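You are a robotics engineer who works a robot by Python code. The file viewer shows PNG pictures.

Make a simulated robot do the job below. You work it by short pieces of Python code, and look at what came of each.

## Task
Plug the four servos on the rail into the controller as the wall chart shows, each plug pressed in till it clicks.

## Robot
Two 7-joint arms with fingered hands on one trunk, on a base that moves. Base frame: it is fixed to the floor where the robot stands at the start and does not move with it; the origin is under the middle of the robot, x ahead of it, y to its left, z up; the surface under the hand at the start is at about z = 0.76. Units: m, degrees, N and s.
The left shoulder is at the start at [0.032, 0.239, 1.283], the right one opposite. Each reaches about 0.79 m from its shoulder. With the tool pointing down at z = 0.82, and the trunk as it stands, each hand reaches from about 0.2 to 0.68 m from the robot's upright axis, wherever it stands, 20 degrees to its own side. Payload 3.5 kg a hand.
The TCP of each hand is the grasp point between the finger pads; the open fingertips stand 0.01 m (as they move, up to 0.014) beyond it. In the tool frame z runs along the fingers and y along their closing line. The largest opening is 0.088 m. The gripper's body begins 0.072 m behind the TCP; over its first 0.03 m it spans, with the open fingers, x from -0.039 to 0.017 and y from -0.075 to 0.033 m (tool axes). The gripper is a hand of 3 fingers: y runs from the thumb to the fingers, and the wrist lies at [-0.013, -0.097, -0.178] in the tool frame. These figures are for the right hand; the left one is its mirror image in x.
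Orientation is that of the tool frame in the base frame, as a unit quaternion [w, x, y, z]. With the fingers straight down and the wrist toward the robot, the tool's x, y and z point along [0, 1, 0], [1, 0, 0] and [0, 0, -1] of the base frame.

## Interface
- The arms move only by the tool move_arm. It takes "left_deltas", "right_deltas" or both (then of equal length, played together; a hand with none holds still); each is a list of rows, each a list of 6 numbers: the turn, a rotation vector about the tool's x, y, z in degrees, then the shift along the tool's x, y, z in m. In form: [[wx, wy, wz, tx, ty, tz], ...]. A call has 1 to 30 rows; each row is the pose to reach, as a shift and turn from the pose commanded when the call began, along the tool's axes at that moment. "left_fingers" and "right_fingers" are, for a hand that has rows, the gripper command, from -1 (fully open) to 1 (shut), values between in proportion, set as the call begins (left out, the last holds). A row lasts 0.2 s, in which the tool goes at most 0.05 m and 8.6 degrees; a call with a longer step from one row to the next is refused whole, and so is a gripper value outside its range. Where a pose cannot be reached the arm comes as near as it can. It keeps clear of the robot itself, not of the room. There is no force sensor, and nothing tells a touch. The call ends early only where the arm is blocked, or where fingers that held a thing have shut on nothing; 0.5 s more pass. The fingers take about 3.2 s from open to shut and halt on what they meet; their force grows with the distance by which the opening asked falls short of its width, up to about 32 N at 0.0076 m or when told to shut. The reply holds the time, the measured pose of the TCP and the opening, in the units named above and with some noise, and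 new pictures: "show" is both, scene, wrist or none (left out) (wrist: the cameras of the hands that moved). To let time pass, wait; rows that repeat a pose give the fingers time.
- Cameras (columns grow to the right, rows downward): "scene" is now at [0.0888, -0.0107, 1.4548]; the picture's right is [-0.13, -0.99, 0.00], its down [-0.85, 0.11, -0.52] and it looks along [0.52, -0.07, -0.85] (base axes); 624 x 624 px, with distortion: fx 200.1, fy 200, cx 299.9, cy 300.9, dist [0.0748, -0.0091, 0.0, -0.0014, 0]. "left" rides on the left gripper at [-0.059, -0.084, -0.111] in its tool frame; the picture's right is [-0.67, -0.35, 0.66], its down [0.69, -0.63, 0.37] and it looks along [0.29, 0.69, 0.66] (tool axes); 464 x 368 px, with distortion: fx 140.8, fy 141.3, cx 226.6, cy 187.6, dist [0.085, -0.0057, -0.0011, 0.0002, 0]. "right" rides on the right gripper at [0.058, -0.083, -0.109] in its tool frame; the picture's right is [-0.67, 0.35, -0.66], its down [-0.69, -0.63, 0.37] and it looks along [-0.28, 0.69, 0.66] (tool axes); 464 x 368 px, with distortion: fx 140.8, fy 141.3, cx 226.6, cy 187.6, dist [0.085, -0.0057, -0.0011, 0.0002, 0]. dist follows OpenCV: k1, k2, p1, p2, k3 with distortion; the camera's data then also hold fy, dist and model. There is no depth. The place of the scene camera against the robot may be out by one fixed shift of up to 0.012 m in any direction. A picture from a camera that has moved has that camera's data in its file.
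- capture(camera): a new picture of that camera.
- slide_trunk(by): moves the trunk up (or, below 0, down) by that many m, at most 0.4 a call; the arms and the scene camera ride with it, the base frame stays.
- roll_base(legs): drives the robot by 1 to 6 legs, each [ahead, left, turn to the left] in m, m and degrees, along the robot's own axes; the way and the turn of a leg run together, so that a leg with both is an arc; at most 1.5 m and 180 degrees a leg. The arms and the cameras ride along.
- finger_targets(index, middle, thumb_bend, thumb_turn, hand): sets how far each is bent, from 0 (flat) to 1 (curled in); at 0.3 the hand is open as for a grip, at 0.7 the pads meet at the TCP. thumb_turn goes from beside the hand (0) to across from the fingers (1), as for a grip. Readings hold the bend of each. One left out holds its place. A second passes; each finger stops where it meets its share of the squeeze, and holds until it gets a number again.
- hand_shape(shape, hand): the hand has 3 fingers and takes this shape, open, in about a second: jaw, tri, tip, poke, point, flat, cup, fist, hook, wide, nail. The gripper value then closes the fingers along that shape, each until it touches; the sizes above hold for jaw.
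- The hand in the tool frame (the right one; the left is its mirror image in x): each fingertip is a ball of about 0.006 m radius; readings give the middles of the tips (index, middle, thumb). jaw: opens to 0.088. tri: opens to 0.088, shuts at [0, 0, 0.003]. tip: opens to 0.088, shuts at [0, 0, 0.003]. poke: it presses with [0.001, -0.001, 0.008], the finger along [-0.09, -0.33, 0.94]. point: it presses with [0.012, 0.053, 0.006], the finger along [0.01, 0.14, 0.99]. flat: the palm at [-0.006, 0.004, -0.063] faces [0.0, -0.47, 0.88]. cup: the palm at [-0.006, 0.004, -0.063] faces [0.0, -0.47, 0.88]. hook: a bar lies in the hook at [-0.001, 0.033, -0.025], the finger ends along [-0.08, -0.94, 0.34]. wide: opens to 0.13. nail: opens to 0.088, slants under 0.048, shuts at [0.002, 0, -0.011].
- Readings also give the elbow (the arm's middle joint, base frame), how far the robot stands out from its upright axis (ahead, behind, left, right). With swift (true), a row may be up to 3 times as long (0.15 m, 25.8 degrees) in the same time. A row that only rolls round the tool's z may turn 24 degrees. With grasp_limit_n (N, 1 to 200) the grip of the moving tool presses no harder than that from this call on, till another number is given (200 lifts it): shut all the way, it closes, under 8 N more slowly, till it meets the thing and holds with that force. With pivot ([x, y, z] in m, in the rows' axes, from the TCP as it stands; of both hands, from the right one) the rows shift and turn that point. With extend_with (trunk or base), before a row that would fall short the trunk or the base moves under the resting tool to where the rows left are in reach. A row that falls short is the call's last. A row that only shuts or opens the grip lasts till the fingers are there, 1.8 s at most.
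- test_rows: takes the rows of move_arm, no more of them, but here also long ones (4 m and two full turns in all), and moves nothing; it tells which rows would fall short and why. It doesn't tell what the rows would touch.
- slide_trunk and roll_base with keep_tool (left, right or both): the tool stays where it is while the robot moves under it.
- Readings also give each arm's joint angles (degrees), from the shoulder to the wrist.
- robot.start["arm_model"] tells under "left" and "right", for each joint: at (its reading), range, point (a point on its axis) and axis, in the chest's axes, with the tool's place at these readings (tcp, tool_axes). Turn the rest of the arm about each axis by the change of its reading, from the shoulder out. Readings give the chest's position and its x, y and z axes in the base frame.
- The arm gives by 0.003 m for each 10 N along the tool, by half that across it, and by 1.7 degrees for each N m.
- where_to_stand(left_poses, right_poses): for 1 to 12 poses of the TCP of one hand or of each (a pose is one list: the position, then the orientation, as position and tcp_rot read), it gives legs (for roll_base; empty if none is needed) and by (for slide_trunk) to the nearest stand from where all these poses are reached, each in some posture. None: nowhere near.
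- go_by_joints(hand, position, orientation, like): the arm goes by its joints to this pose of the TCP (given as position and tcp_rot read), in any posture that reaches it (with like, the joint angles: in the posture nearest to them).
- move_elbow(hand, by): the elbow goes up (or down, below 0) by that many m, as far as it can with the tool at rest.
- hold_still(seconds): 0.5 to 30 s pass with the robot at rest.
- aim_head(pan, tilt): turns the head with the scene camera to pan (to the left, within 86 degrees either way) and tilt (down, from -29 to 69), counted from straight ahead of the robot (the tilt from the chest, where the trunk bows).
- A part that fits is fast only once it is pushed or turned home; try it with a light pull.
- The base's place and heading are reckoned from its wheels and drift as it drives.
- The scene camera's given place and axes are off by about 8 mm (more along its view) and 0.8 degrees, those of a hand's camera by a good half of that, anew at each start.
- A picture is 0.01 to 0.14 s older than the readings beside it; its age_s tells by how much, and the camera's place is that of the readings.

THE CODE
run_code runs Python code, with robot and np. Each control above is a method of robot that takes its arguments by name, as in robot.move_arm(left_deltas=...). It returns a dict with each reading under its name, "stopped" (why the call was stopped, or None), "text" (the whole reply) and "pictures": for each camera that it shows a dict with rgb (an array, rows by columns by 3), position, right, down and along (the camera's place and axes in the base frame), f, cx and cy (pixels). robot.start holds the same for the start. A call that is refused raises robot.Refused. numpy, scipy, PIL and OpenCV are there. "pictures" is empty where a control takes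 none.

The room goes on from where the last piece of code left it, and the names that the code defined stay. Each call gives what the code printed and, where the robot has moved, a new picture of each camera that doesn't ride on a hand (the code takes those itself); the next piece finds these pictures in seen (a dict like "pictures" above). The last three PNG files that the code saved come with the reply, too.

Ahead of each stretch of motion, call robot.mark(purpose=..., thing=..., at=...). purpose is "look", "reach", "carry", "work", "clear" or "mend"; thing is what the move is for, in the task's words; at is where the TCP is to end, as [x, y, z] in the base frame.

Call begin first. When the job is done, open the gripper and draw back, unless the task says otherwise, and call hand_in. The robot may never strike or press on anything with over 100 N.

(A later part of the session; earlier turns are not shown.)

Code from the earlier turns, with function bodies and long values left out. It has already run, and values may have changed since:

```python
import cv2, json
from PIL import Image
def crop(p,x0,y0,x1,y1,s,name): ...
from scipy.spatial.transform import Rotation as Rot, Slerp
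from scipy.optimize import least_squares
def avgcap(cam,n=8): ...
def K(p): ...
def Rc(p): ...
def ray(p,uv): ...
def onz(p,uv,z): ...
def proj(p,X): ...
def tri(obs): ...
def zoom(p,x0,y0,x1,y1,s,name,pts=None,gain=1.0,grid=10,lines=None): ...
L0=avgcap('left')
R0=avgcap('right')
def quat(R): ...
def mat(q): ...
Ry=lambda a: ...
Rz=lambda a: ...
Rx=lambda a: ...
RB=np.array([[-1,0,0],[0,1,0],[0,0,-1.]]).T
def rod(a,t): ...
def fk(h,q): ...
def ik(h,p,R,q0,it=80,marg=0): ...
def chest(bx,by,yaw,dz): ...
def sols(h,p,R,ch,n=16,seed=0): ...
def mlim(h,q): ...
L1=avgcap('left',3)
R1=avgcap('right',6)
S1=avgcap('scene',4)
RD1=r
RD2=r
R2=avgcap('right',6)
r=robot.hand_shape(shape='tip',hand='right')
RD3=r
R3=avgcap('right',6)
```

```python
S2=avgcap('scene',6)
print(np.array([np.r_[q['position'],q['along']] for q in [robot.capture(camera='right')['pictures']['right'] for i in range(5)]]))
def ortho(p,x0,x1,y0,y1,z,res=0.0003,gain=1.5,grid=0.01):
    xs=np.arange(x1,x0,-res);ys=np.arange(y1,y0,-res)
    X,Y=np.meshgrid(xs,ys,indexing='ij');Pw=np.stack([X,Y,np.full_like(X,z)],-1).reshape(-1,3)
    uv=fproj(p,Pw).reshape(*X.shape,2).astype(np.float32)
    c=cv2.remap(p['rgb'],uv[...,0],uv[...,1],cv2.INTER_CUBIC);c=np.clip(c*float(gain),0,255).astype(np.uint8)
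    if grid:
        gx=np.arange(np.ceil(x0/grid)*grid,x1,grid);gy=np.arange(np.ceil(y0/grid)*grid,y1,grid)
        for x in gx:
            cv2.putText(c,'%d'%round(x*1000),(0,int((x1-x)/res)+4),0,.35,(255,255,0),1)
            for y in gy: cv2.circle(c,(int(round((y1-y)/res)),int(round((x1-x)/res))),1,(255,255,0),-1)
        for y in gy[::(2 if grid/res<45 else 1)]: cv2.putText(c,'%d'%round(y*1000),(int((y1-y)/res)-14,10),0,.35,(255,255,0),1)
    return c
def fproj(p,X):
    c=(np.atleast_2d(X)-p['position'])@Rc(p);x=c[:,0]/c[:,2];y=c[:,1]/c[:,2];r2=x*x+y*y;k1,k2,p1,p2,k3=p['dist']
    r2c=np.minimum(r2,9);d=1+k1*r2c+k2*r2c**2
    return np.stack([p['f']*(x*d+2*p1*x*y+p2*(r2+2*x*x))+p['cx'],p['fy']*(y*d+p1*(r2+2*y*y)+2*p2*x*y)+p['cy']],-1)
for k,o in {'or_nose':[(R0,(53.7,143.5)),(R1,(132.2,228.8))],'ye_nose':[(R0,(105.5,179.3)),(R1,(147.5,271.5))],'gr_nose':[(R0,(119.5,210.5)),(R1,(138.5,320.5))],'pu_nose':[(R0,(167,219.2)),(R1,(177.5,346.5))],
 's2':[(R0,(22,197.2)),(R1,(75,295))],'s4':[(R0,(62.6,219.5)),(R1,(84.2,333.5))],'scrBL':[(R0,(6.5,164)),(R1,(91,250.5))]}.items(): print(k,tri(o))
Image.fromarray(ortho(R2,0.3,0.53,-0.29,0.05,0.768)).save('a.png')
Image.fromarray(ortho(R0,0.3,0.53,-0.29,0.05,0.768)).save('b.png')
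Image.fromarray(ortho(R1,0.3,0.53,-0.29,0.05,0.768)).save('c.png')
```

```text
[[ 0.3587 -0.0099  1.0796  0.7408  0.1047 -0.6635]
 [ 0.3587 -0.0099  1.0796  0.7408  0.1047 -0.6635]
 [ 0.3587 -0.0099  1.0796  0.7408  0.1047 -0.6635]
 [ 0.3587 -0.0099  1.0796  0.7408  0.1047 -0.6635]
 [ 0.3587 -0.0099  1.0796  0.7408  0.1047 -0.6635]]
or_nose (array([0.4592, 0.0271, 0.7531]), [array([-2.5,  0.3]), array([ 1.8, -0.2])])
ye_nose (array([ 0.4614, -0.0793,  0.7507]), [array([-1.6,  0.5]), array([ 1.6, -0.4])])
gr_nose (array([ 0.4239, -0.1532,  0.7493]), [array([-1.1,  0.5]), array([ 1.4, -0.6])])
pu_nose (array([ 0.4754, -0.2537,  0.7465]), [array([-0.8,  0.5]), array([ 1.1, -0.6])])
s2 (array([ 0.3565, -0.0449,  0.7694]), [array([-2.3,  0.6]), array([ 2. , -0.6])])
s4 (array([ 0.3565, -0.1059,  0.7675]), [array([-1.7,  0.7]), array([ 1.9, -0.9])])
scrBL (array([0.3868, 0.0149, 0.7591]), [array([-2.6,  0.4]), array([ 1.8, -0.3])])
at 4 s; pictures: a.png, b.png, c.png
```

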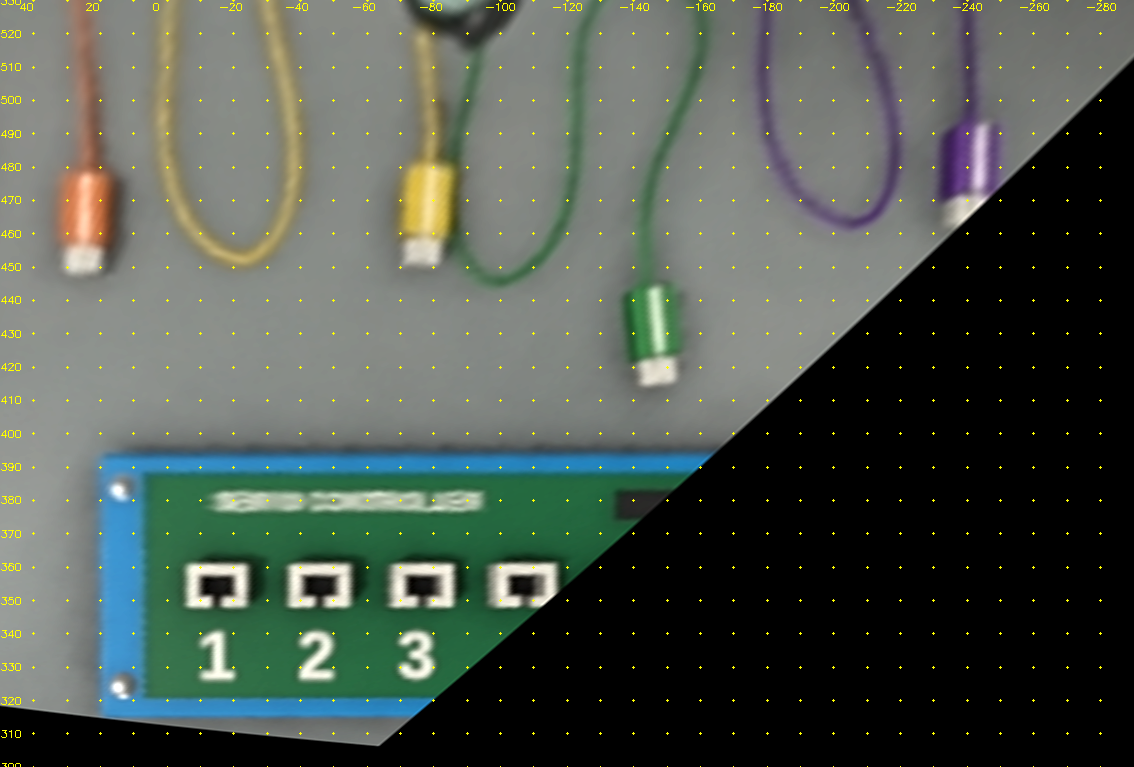

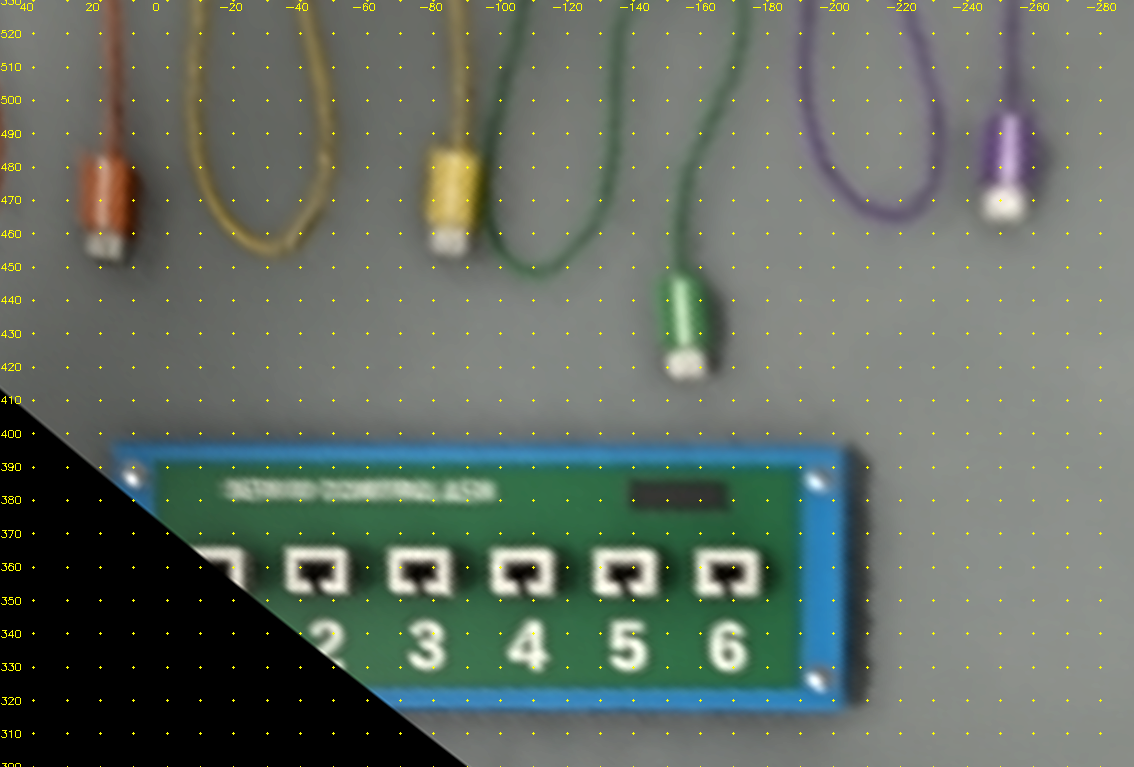

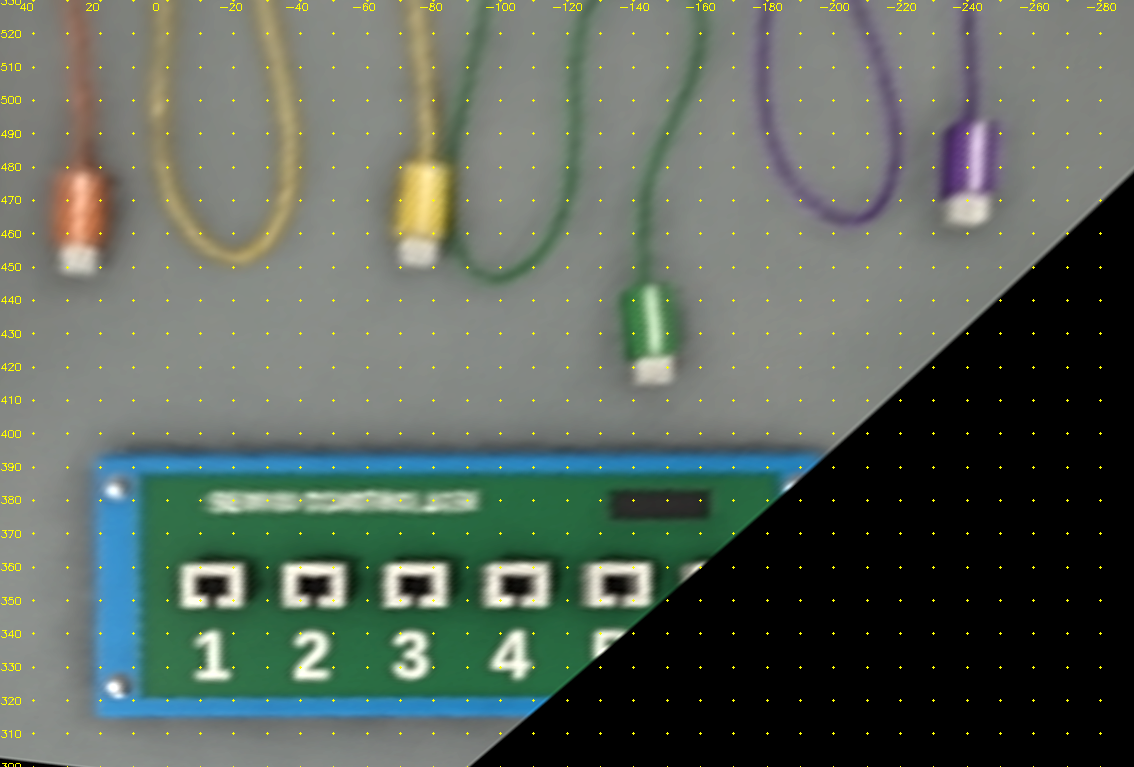

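```python
CMD={h:[np.array(RD3[h+'_position']),mat(RD3[h+'_tcp_rot'])] for h in ('left','right')}
LOG=[]
def rel(h,p,R):
    p0,R0_=CMD[h];return [*np.degrees(Rot.from_matrix(R0_.T@R).as_rotvec()).tolist(),*(R0_.T@(np.array(p)-p0)).tolist()]
def bez(P,t):
    P=[np.array(x,float) for x in P]
    while len(P)>1:P=[a*(1-t)+b*t for a,b in zip(P[:-1],P[1:])]
    return P[0]
def path(h,p,R=None,via=(),n=None,v=0.025,w=6.0,rw=(0,1),start=None,ease=True):
    p0,R0_=start or CMD[h]
    R=R0_ if R is None else R
    rv=Rot.from_matrix(R@R0_.T).as_rotvec();P=[p0,*via,p]
    def make(n):
        out=[]
        for i in range(1,n+1):
            t=i/n;s=(0.5*t+0.5*t*t*(3-2*t)) if ease else t
            u=np.clip((s-rw[0])/(rw[1]-rw[0]),0,1)
            out.append((bez(P,s),Rot.from_rotvec(rv*u).as_matrix()@R0_))
        return out
    if n: return make(n)
    for n in range(1,31):
        o=[(p0,R0_)]+make(n)
        if all(np.linalg.norm(a[0]-b[0])<=v and np.degrees(Rot.from_matrix(a[1].T@b[1]).magnitude())<=w for a,b in zip(o[:-1],o[1:])):break
    return o[1:]
def test(h,poses): return robot.test_rows(**{h+'_deltas':[rel(h,*x) for x in poses]})['text']
def go(right=None,left=None,rf=None,lf=None,**kw):
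    global RD
    a={}
    if right is not None:a['right_deltas']=[rel('right',*x) for x in right]
    if left is not None:a['left_deltas']=[rel('left',*x) for x in left]
    if rf is not None:a['right_fingers']=rf
    if lf is not None:a['left_fingers']=lf
    r=robot.move_arm(**a,**kw);RD=r;LOG.append(r)
    for h,ps in (('right',right),('left',left)):
        if ps is None: continue
        pm=np.array(r[h+'_position']);Rm=mat(r[h+'_tcp_rot'])
        print(h,'t',r['clock'],'pos',pm,'err mm',((pm-ps[-1][0])*1000).round(1),'rot err',np.degrees(Rot.from_matrix(Rm@ps[-1][1].T).as_rotvec()).round(2),'gap',r[h+'_finger_gap'],'\n  q',r[h+'_joint angles'],'elbow',r[h+'_elbow'],'tips',r[h+'_fingertips'],r[h+'_bend'],'chest',r['chest position'],r['robot x, y, heading'])
        CMD[h]=[np.array(ps[-1][0]),ps[-1][1]] if not r['stopped'] else [pm,Rm]
    if r['stopped']:print('STOPPED',r['stopped'],r['text'])
    return r
TH=38
def Rgrasp(yaw): return Rz(yaw)@Ry(TH)@RB
RINS=Ry(TH-90)@RB
p1=path('right',[0.436,-0.151,0.815],Rgrasp(5.5),via=[[0.44,-0.14,0.92]])
print(len(p1),test('right',p1))
seq=[p1[len(p1)//2],p1[-1],([0.436,-0.151,0.768],Rgrasp(5.5)),([0.41,-0.16,0.83],Ry(TH-45)@RB),([0.356,-0.166,0.82],RINS),([0.356,-0.166,0.79],RINS)]
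print(test('right',seq))
for k,n,yaw in (([0.472,-0.082],-0.015,0),([0.469,0.022],-0.105,0),([0.487,-0.25],-0.045,-3)):
    s2=seq+[([0.34,-0.17,0.86],RINS),([*k,0.815],Rgrasp(yaw)),([*k,0.768],Rgrasp(yaw)),([0.41,(n+k[1])/2,0.85],Ry(TH-45)@RB),([0.356,n,0.82],RINS),([0.356,n,0.79],RINS)]
    try:print(test('right',s2))
    except robot.Refused as e:print(e)
```

```text
16 every row is in reach
right fingertips at the last pose, as now bent (base frame): [[0.43, -0.104, 0.814], [0.464, -0.152, 0.839], [0.44, -0.202, 0.815]]
every row is in reach
right fingertips at the last pose, as now bent (base frame): [[0.357, -0.119, 0.789], [0.332, -0.17, 0.819], [0.356, -0.217, 0.79]]
right hand would fall short: row 7, 8 (row 7: joint 4 at its end (1 is at the shoulder); short by 0.007 m and 0.0 degrees; another posture of the arm reaches the last pose; with extend_with the robot looks for a place from which the rows are in reach)
right fingertips at the last pose, as now bent (base frame): [[0.357, 0.032, 0.789], [0.332, -0.019, 0.819], [0.356, -0.066, 0.79]]
right hand would fall short: row 7, 8 (row 7: joint 4 at its end (1 is at the shoulder); short by 0.007 m and 0.0 degrees; another posture of the arm reaches the last pose; with extend_with the robot looks for a place from which the rows are in reach)
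right fingertips at the last pose, as now bent (base frame): [[0.357, -0.058, 0.789], [0.332, -0.109, 0.819], [0.356, -0.156, 0.79]]
right hand would fall short: row 7, 8, 9, 10, 11, 12 (row 7: joint 4 at its end (1 is at the shoulder); short by 0.007 m and 0.0 degrees; another posture of the arm reaches the last pose; with extend_with the robot looks for a place from which the rows are in reach)
right fingertips at the last pose, as now bent (base frame): [[0.357, 0.002, 0.789], [0.332, -0.049, 0.819], [0.356, -0.096, 0.79]]
at 4 s; pictures: scene
```

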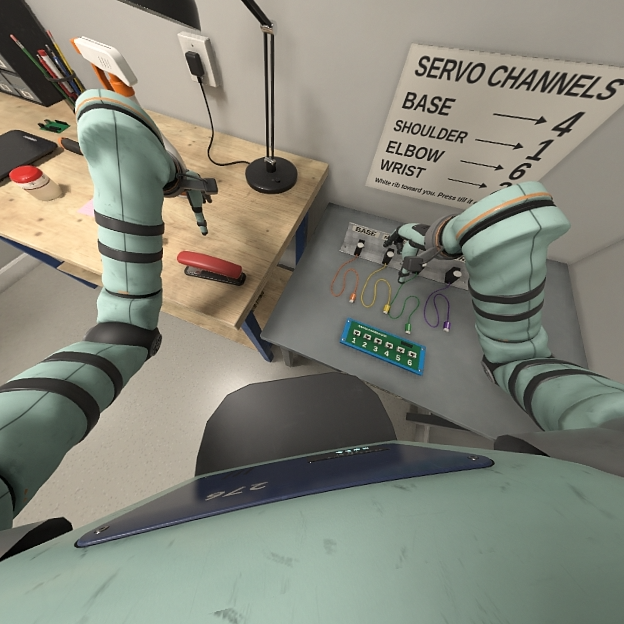

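```python
for k,n,yaw in (([0.472,-0.082],-0.015,0),([0.469,0.022],-0.105,0),([0.487,-0.25],-0.045,-3)):
    s2=seq+[([0.345,-0.166,0.82],RINS),([0.37,(k[1]-0.166)/2,0.88],Ry(TH-55)@RB),([*k,0.815],Rgrasp(yaw)),([*k,0.768],Rgrasp(yaw)),([0.41,(n+k[1])/2,0.85],Ry(TH-45)@RB),([0.356,n,0.82],RINS),([0.356,n,0.79],RINS)]
    try:print(test('right',s2))
    except robot.Refused as e:print(e)
robot.mark(purpose='reach',thing='ELBOW servo plug',at=[0.436,-0.151,0.815])
p1=path('right',[0.436,-0.151,0.815],Rgrasp(5.5),via=[[0.44,-0.14,0.92]],w=7.5)
r=go(p1,rf=0.2)
R4=avgcap('right',6);RD4=r
zoom(R4,0,0,464,368,3,'a.png',grid=20,gain=1.3)
```

```text
right hand would fall short: row 8, 9 (row 8: joint 4 at its end (1 is at the shoulder); short by 0.055 m and 26.0 degrees; another posture of the arm reaches the last pose; with extend_with the robot looks for a place from which the rows are in reach)
right fingertips at the last pose, as now bent (base frame): [[0.357, 0.032, 0.789], [0.332, -0.019, 0.819], [0.356, -0.066, 0.79]]
right hand would fall short: row 8, 9 (row 8: joint 4 at its end (1 is at the shoulder); short by 0.086 m and 27.0 degrees; another posture of the arm reaches the last pose; with extend_with the robot looks for a place from which the rows are in reach)
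right fingertips at the last pose, as now bent (base frame): [[0.357, -0.058, 0.789], [0.332, -0.109, 0.819], [0.356, -0.156, 0.79]]
every row is in reach
right fingertips at the last pose, as now bent (base frame): [[0.357, 0.002, 0.789], [0.332, -0.049, 0.819], [0.356, -0.096, 0.79]]
right t 7.5 pos [ 0.4359 -0.1526  0.8142] err mm [-0.1 -1.6 -0.8] rot err [0.2  0.   0.01] gap 0.0347 
  q [7.1, 40.5, 8.3, 86.6, 143.0, -138.9, 4.6] elbow [0.291, -0.337, 0.9533] tips [[0.0002, 0.0245, 0.0042], [-0.0074, -0.0027, -0.0384], [0.0001, -0.0249, 0.0033]] [0.54, 0.93, 0.55, 1.0] chest [0.0049, 0.0007, 1.1818] [-0.0036, -0.0002, 30.5]
at 8 s; pictures: scene, a.png
```

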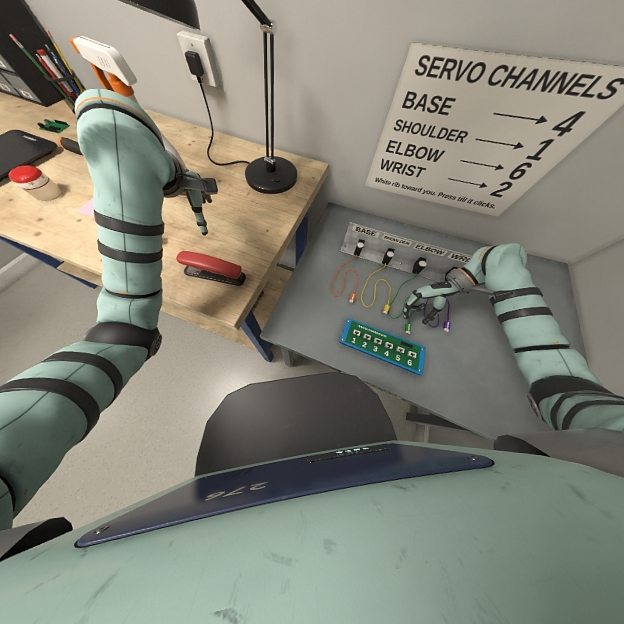

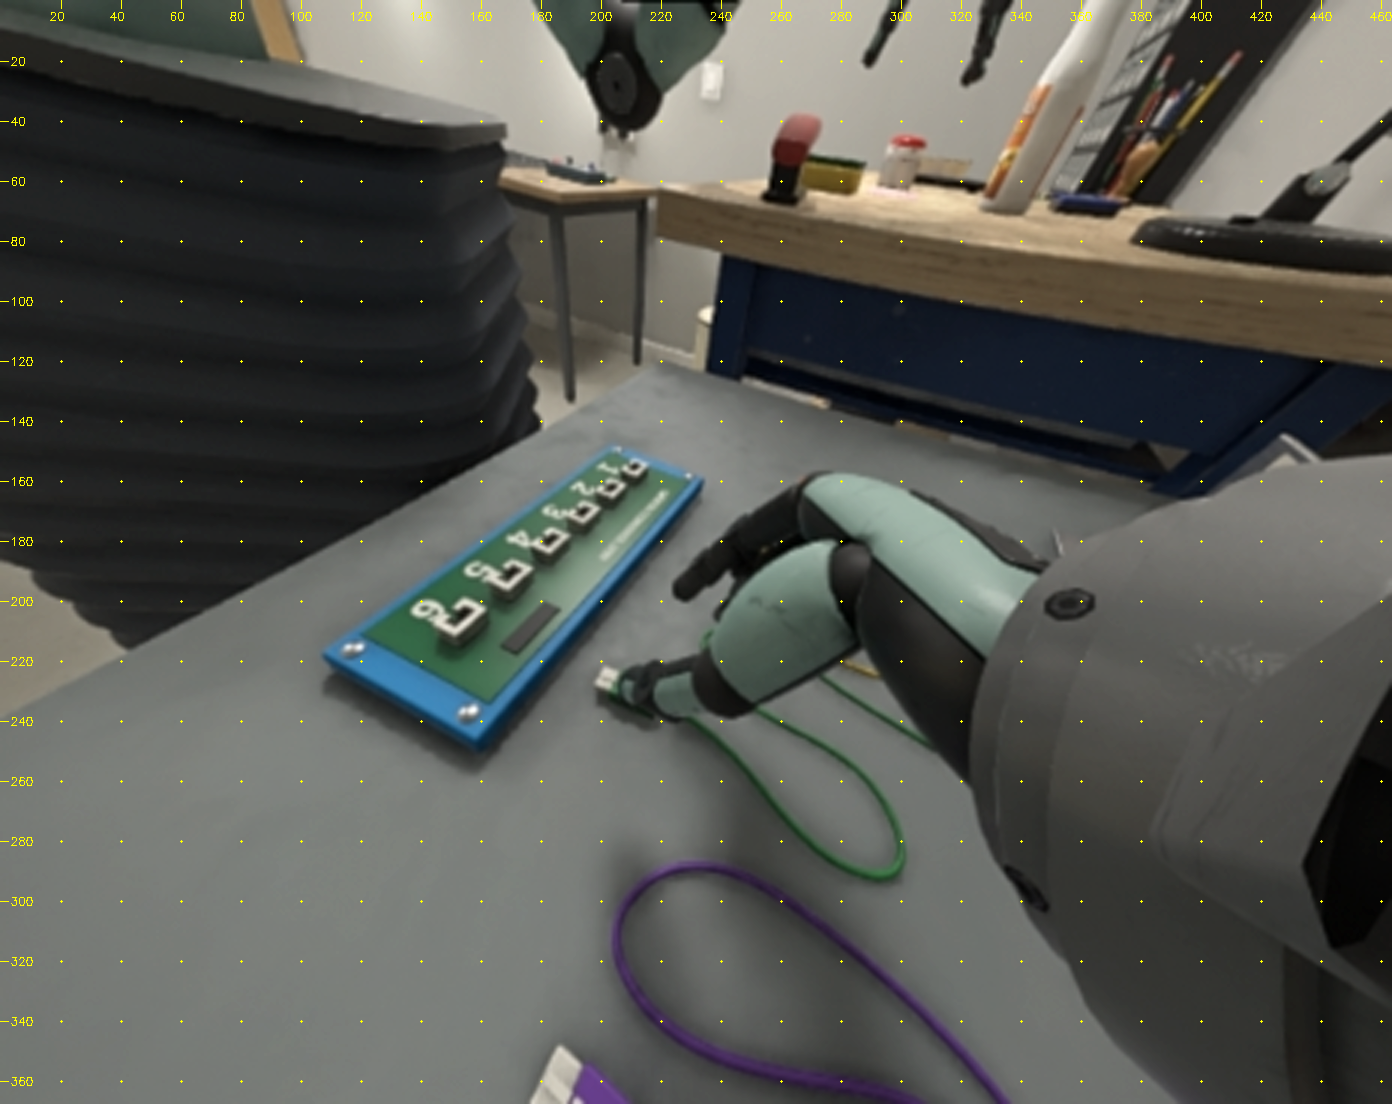

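```python
zoom(R4,100,140,250,255,9,'a.png',gain=1.4)
zoom(R3,0,230,170,368,8,'b.png',gain=1.4)
a=zoom(R1,180,165,260,275,8,None,gain=1.6);b=zoom(R3,180,165,260,275,8,None,gain=1.6);c=zoom(R0,180,165,260,275,8,None,gain=1.6)
Image.fromarray(np.hstack([a,b,c])).save('c.png')
for p,rd in ((R0,robot.start),(R1,RD1),(R2,RD2),(R3,RD3),(R4,RD4)):
    R=mat(rd['right_tcp_rot']);print(R.T@(p['position']-rd['right_position']),np.degrees(Rot.from_matrix(R.T@Rc(p)).as_rotvec()),rd['right_tcp_rot'])
```

```text
[ 0.0589 -0.0817 -0.1102] [-41.5695  46.8779 130.6147] [-0.001, 0.708, 0.706, 0.0]
[ 0.0584 -0.082  -0.108 ] [-41.6858  46.7786 130.6092] [-0.001, 0.498, 0.867, -0.001]
[ 0.0572 -0.0825 -0.1083] [-41.637   46.7961 130.684 ] [0.0, 0.498, 0.867, 0.0]
[ 0.0576 -0.0826 -0.1081] [-41.4433  46.8262 130.7181] [-0.001, 0.498, 0.867, -0.001]
[ 0.0565 -0.0811 -0.1086] [-41.5159  46.9276 130.7507] [-0.325, -0.046, 0.944, -0.014]
at 8 s; pictures: a.png, b.png, c.png
```

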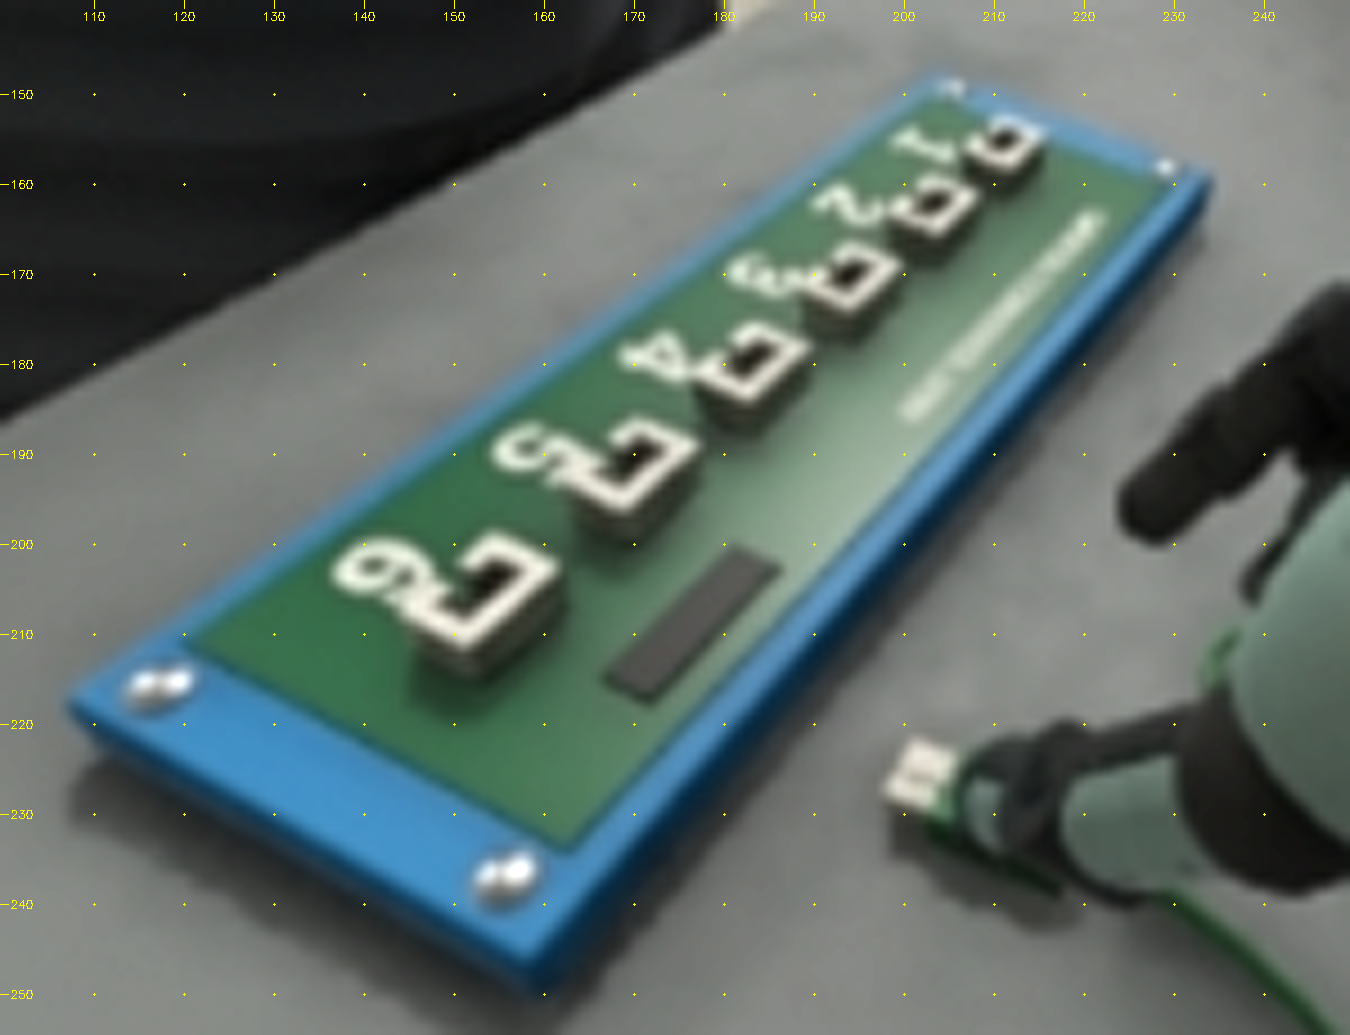

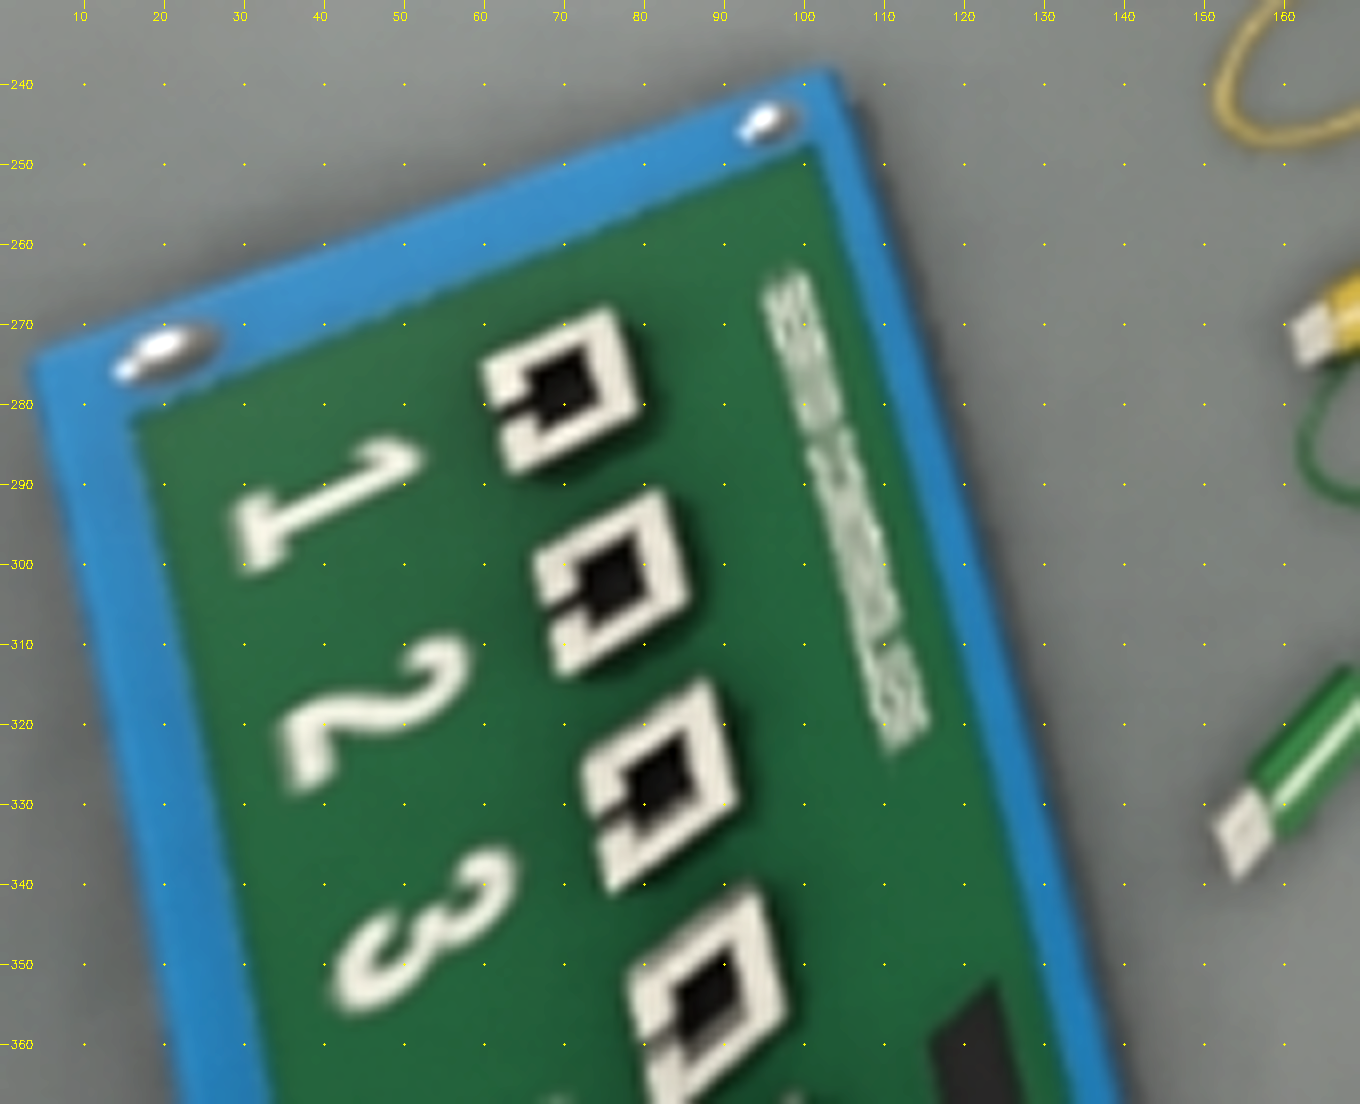

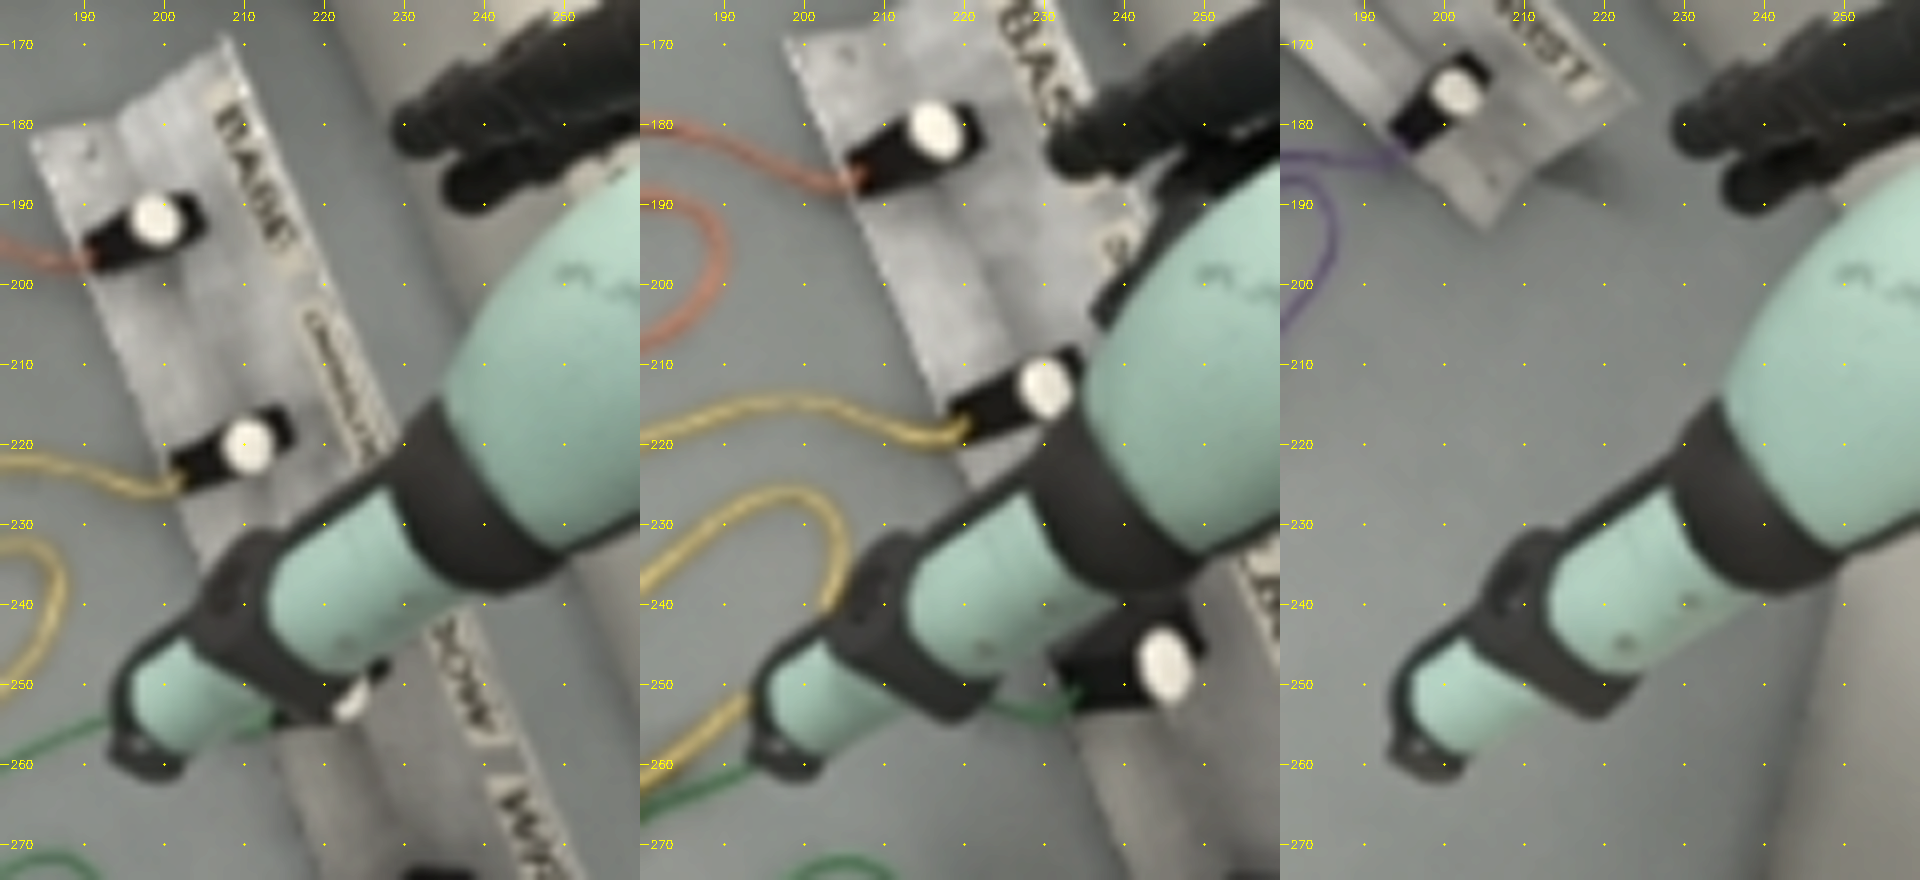

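```python
MNT={}
for h,prs in (('right',((R0,robot.start),(R1,RD1),(R2,RD2),(R3,RD3),(R4,RD4))),('left',((L0,robot.start),(L1,RD1)))):
    Rm=Rot.from_matrix([mat(rd[h+'_tcp_rot']).T@Rc(p) for p,rd in prs]).mean().as_matrix()
    MNT[h]=[np.array([0.058,-0.0827,-0.1088]) if h=='right' else np.array([-0.059,-0.084,-0.111]),Rm]
def tool(p,h='right'):
    R=Rc(p)@MNT[h][1].T;return p['position']-R@MNT[h][0],R
for p in (R0,R1,R2,R3,R4):print(tool(p)[0])
V={'R0':R0,'R1':R1,'R3':R3,'R4':R4}
OBS={
'R0':{'s2':(22,197.2),'s3':(43.5,209),'s4':(62.6,219.5),'s5':(80,229.2),'s6':(95.8,238.3),'h1':(123.2,97.3),'h2':(154.6,129),'h3':(180.3,154.3),'h4':(201.8,175.8),'chip':(100.8,224),'orn':(53.7,143.5),'yen':(105.5,179.3),'grn':(119.5,210.5),'pun':(167,219.2)},
'R1':{'s1':(70.2,277.2),'s2':(75,295),'s3':(79.5,314),'s4':(84.2,333.5),'s5':(88.8,354.5),'h1':(199,191.8),'h2':(210.6,220),'h4':(235.6,283.4),'chip':(111.2,345.5),'orn':(132.2,228.8),'yen':(147.5,271.5),'grn':(138.5,320.5),'pun':(177.5,346.5),'pBL':(95.2,252.8),'pFL':(30,279.3)},
'R3':{'s1':(69.6,278.2),'s2':(76,302.2),'s3':(82,327.6),'s4':(88,354.8),'h1':(216.4,180.7),'h2':(230.3,212.8),'h3':(245.2,247.6),'yen':(163.7,271.3),'grn':(155,333.5),'pBL':(101.5,247.2),'pFL':(15,282)},
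'R4':{'s1':(211.4,155.3),'s2':(203.3,162.2),'s3':(194,170),'s4':(183,179.6),'s5':(169.5,191),'s6':(153,205),'chip':(176.6,208.8),'grn':(201.9,225.5),'pBR':(162.3,234),'pFR':(120,210.8),'pBL':(229,159.7),'pFL':(203,150.2)}}
FING=[([0.0048,0.0486,0.0022],(232,180.6),1),([-0.0095,0.0498,0.004],(238.4,187.6),1),([0.0001,0.0479,0.0024],(234.2,183.4),1),([0.0002,0.0245,0.0042],(228,195.7),1),([0,-0.0505,0.0011],(200.3,253),0.3)]
def corr(p,he,dv=None):
    R=Rc(p);q=dict(p);pos=p['position']+R@he[:3];R=R@Rot.from_rotvec(he[3:6]).as_matrix()
    if dv is not None: pos=pos+dv[:3];R=Rot.from_rotvec(dv[3:]).as_matrix()@R
    q['position']=pos;q['right'],q['down'],q['along']=R.T;return q
def baseshift(q,b):
    q=dict(q);R=Rot.from_rotvec([0,0,b[2]]).as_matrix();q['position']=R@q['position']+[b[0],b[1],0]
    for k in('right','down','along'):q[k]=R@q[k]
    return q
def toolcam(h='right'):
    q=dict(R0);q['position']=MNT[h][0];q['right'],q['down'],q['along']=MNT[h][1].T;return q
def BA(verbose=True,sp=0.0003,sr=0.05):
    global HE,PT,CV,SK
    vs=list(OBS);free=sorted({k for v in OBS.values() for k in v if k[0]!='s' and k not in('pBL','pBR','pFL','pFR','chip')})
    free=[k for k in free if sum(k in OBS[v] for v in vs)>1]
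    x0=np.r_[np.zeros(9),[0.356,-0.015,0.772,0,0.03],[0.39,0.32,0.005,-0.19,0.765,0.38,-0.15],np.zeros(6*len(vs)),np.concatenate([tri([(V[v],OBS[v][k]) for v in vs if k in OBS[v]])[0] for k in free])]
    def un(x):
        he=x[:6];b=x[6:9];s=x[9:14];pc=x[14:21];dv=x[21:21+6*len(vs)].reshape(-1,6);P=dict(zip(free,x[21+6*len(vs):].reshape(-1,3)))
        for i in range(6):P['s%d'%(i+1)]=s[:3]+i*s[4]*np.array([np.sin(s[3]),-np.cos(s[3]),0])
        Rr=Rz(np.degrees(s[3]));o=np.array([0.356,-0.09,0])
        for k,a in dict(pBL=(pc[0],pc[2]),pFL=(pc[1],pc[2]),pBR=(pc[0],pc[3]),pFR=(pc[1],pc[3]),chip=(pc[5],pc[6])).items():P[k]=o+Rr@(np.array([*a,pc[4]])-o)
        C={v:corr(V[v],he,dv[i]) for i,v in enumerate(vs)};C['R0']=baseshift(C['R0'],b)
        return he,b,dv,P,C
    def f(x):
        he,b,dv,P,C=un(x);r=[he[:3]/0.004,he[3:]/np.radians(0.4),b[:2]/0.004,[b[2]/np.radians(0.7)],(dv[:,:3]/sp).ravel(),(dv[:,3:]/np.radians(sr)).ravel()]
        for v in vs:
            ks=[k for k in OBS[v] if k in P];w=np.array([0.2 if k[0]=='s' else 0.4 for k in ks])[:,None]
            r.append(((fproj(C[v],np.array([P[k] for k in ks]))-np.array([OBS[v][k] for k in ks]))/w).ravel())
        tc=corr(toolcam(),he)
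        for X,uv,w in FING:r.append((fproj(tc,np.array(X))[0]-uv)*w/0.4)
        return np.concatenate(r)
    s=least_squares(f,x0,x_scale=1e-3,loss='soft_l1',f_scale=2);he,b,dv,P,C=un(s.x);sd=np.sqrt(np.diag(np.linalg.inv(s.jac.T@s.jac)))
    HE=he;PT=P;CV=C;SK=s.x[9:14]
    if verbose:
        print('cost',s.cost,len(s.fun),'he mm',he[:3]*1e3,sd[:3]*1e3,'deg',np.degrees(he[3:]),np.degrees(sd[3:6]),'base',b[:2]*1e3,np.degrees(b[2]));print('sock',s.x[9:14],sd[9:14],'pcb',s.x[14:21])
        for i,v in enumerate(vs):print(v,(dv[i,:3]*1e3).round(2),np.degrees(dv[i,3:]).round(2),{k:tuple((fproj(C[v],P[k])[0]-uv).round(1).tolist()) for k,uv in OBS[v].items() if k in P})
        print([(fproj(corr(toolcam(),he),np.array(X))[0]-uv).round(1) for X,uv,w in FING])
        for k in P:print(k,P[k])
BA()
```

```text
[ 0.387  -0.2461  1.0663]
[ 0.4592 -0.0176  1.0648]
[ 0.4596 -0.0195  0.9712]
[ 0.4589 -0.0183  0.9704]
[ 0.4367 -0.1509  0.8132]
cost 22.13376272563579 147 he mm [ -0.6089   3.147  -11.8275] [0.7784 0.6713 0.8367] deg [-0.2208  0.3953 -0.199 ] [0.1775 0.2328 0.2101] base [-1.6652 -1.5688] 0.3595738969955633
sock [ 0.3464 -0.0197  0.7823 -0.0004  0.03  ] [0.0008 0.0009 0.0008 0.0052 0.0001] pcb [ 0.3802  0.3123  0.0021 -0.1911  0.7726  0.3703 -0.1548]
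R0 [-0.01 -0.01 -0.24] [-0.01  0.04  0.  ] {'s2': (0.2, 0.0), 's3': (-0.0, -0.1), 's4': (0.0, -0.1), 's5': (-0.0, -0.0), 's6': (-0.0, -0.1), 'h1': (-0.3, 0.4), 'h2': (-0.2, 0.1), 'h3': (-0.2, 0.2), 'h4': (-0.3, 0.2), 'chip': (-0.0, 0.5), 'orn': (-0.2, 0.2), 'yen': (-0.3, 0.2), 'grn': (-0.0, 0.1), 'pun': (-0.2, 0.1)}
R1 [-0.15  0.15  0.12] [ 0.02  0.01 -0.01] {'s1': (-0.1, -0.2), 's2': (-0.1, 0.1), 's3': (0.1, -0.1), 's4': (-0.0, 0.2), 's5': (-0.1, -0.1), 'h1': (0.2, -0.0), 'h2': (0.2, -0.0), 'h4': (0.3, -0.0), 'chip': (-0.2, -0.2), 'orn': (0.4, 0.0), 'yen': (0.3, -0.1), 'grn': (0.1, 0.1), 'pun': (0.2, -0.0), 'pBL': (-0.1, -0.1), 'pFL': (0.0, 0.3)}
R3 [ 0.21 -0.01 -0.01] [-0.   -0.04  0.  ] {'s1': (0.1, 0.0), 's2': (-0.1, 0.0), 's3': (-0.0, 0.0), 's4': (-0.0, -0.0), 'h1': (0.3, -0.2), 'h2': (0.0, -0.0), 'h3': (0.2, -0.1), 'yen': (0.0, 0.1), 'grn': (-0.0, -0.1), 'pBL': (-0.3, 0.2), 'pFL': (0.2, -0.1)}
R4 [-0.04 -0.13  0.12] [0.01 0.01 0.02] {'s1': (-0.1, -0.1), 's2': (-0.0, -0.1), 's3': (-0.0, 0.2), 's4': (-0.0, 0.0), 's5': (0.1, 0.0), 's6': (-0.1, 0.0), 'chip': (0.2, 0.3), 'grn': (0.0, -0.0), 'pBR': (0.2, -0.0), 'pFR': (-0.3, -0.1), 'pBL': (1.0, 0.1), 'pFL': (-0.1, -0.5)}
[array([0.5, 0.2]), array([0.1, 0.3]), array([0.2, 0.1]), array([-0.3, -0.3]), array([ 0.1, -0. ])]
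grn [ 0.4122 -0.156   0.7656]
h1 [0.6388 0.0565 0.805 ]
h2 [ 0.641  -0.0436  0.8021]
h3 [ 0.6404 -0.1445  0.8034]
h4 [ 0.6361 -0.2431  0.8076]
orn [0.4473 0.0208 0.7661]
pun [ 0.462  -0.2535  0.765 ]
yen [ 0.4491 -0.0836  0.7657]
s1 [ 0.3464 -0.0197  0.7823]
s2 [ 0.3464 -0.0497  0.7823]
s3 [ 0.3464 -0.0797  0.7823]
s4 [ 0.3463 -0.1096  0.7823]
s5 [ 0.3463 -0.1396  0.7823]
s6 [ 0.3463 -0.1695  0.7823]
pBL [0.3803 0.0021 0.7726]
pFL [0.3123 0.0022 0.7726]
pBR [ 0.3802 -0.1911  0.7726]
pFR [ 0.3122 -0.1911  0.7726]
chip [ 0.3702 -0.1548  0.7726]
at 8 s; pictures: none, as the robot has not moved
```

```python
a=zoom(R0,42,128,82,156,16,None,gain=1.8,grid=5);b=zoom(L0,408,237,448,265,16,None,gain=1.5,grid=5);c=zoom(R4,172,340,212,368,16,None,gain=1.3,grid=5)
d=zoom(R3,142,312,182,340,16,None,gain=1.5,grid=5);e=zoom(R4,190,216,230,244,16,None,gain=1.3,grid=5);f=zoom(R3,150,255,190,283,16,None,gain=1.5,grid=5)
Image.fromarray(np.vstack([np.hstack([a,b]),np.hstack([c,d]),np.hstack([e,f])])).save('a.png')
```

```text
at 8 s; pictures: a.png
```

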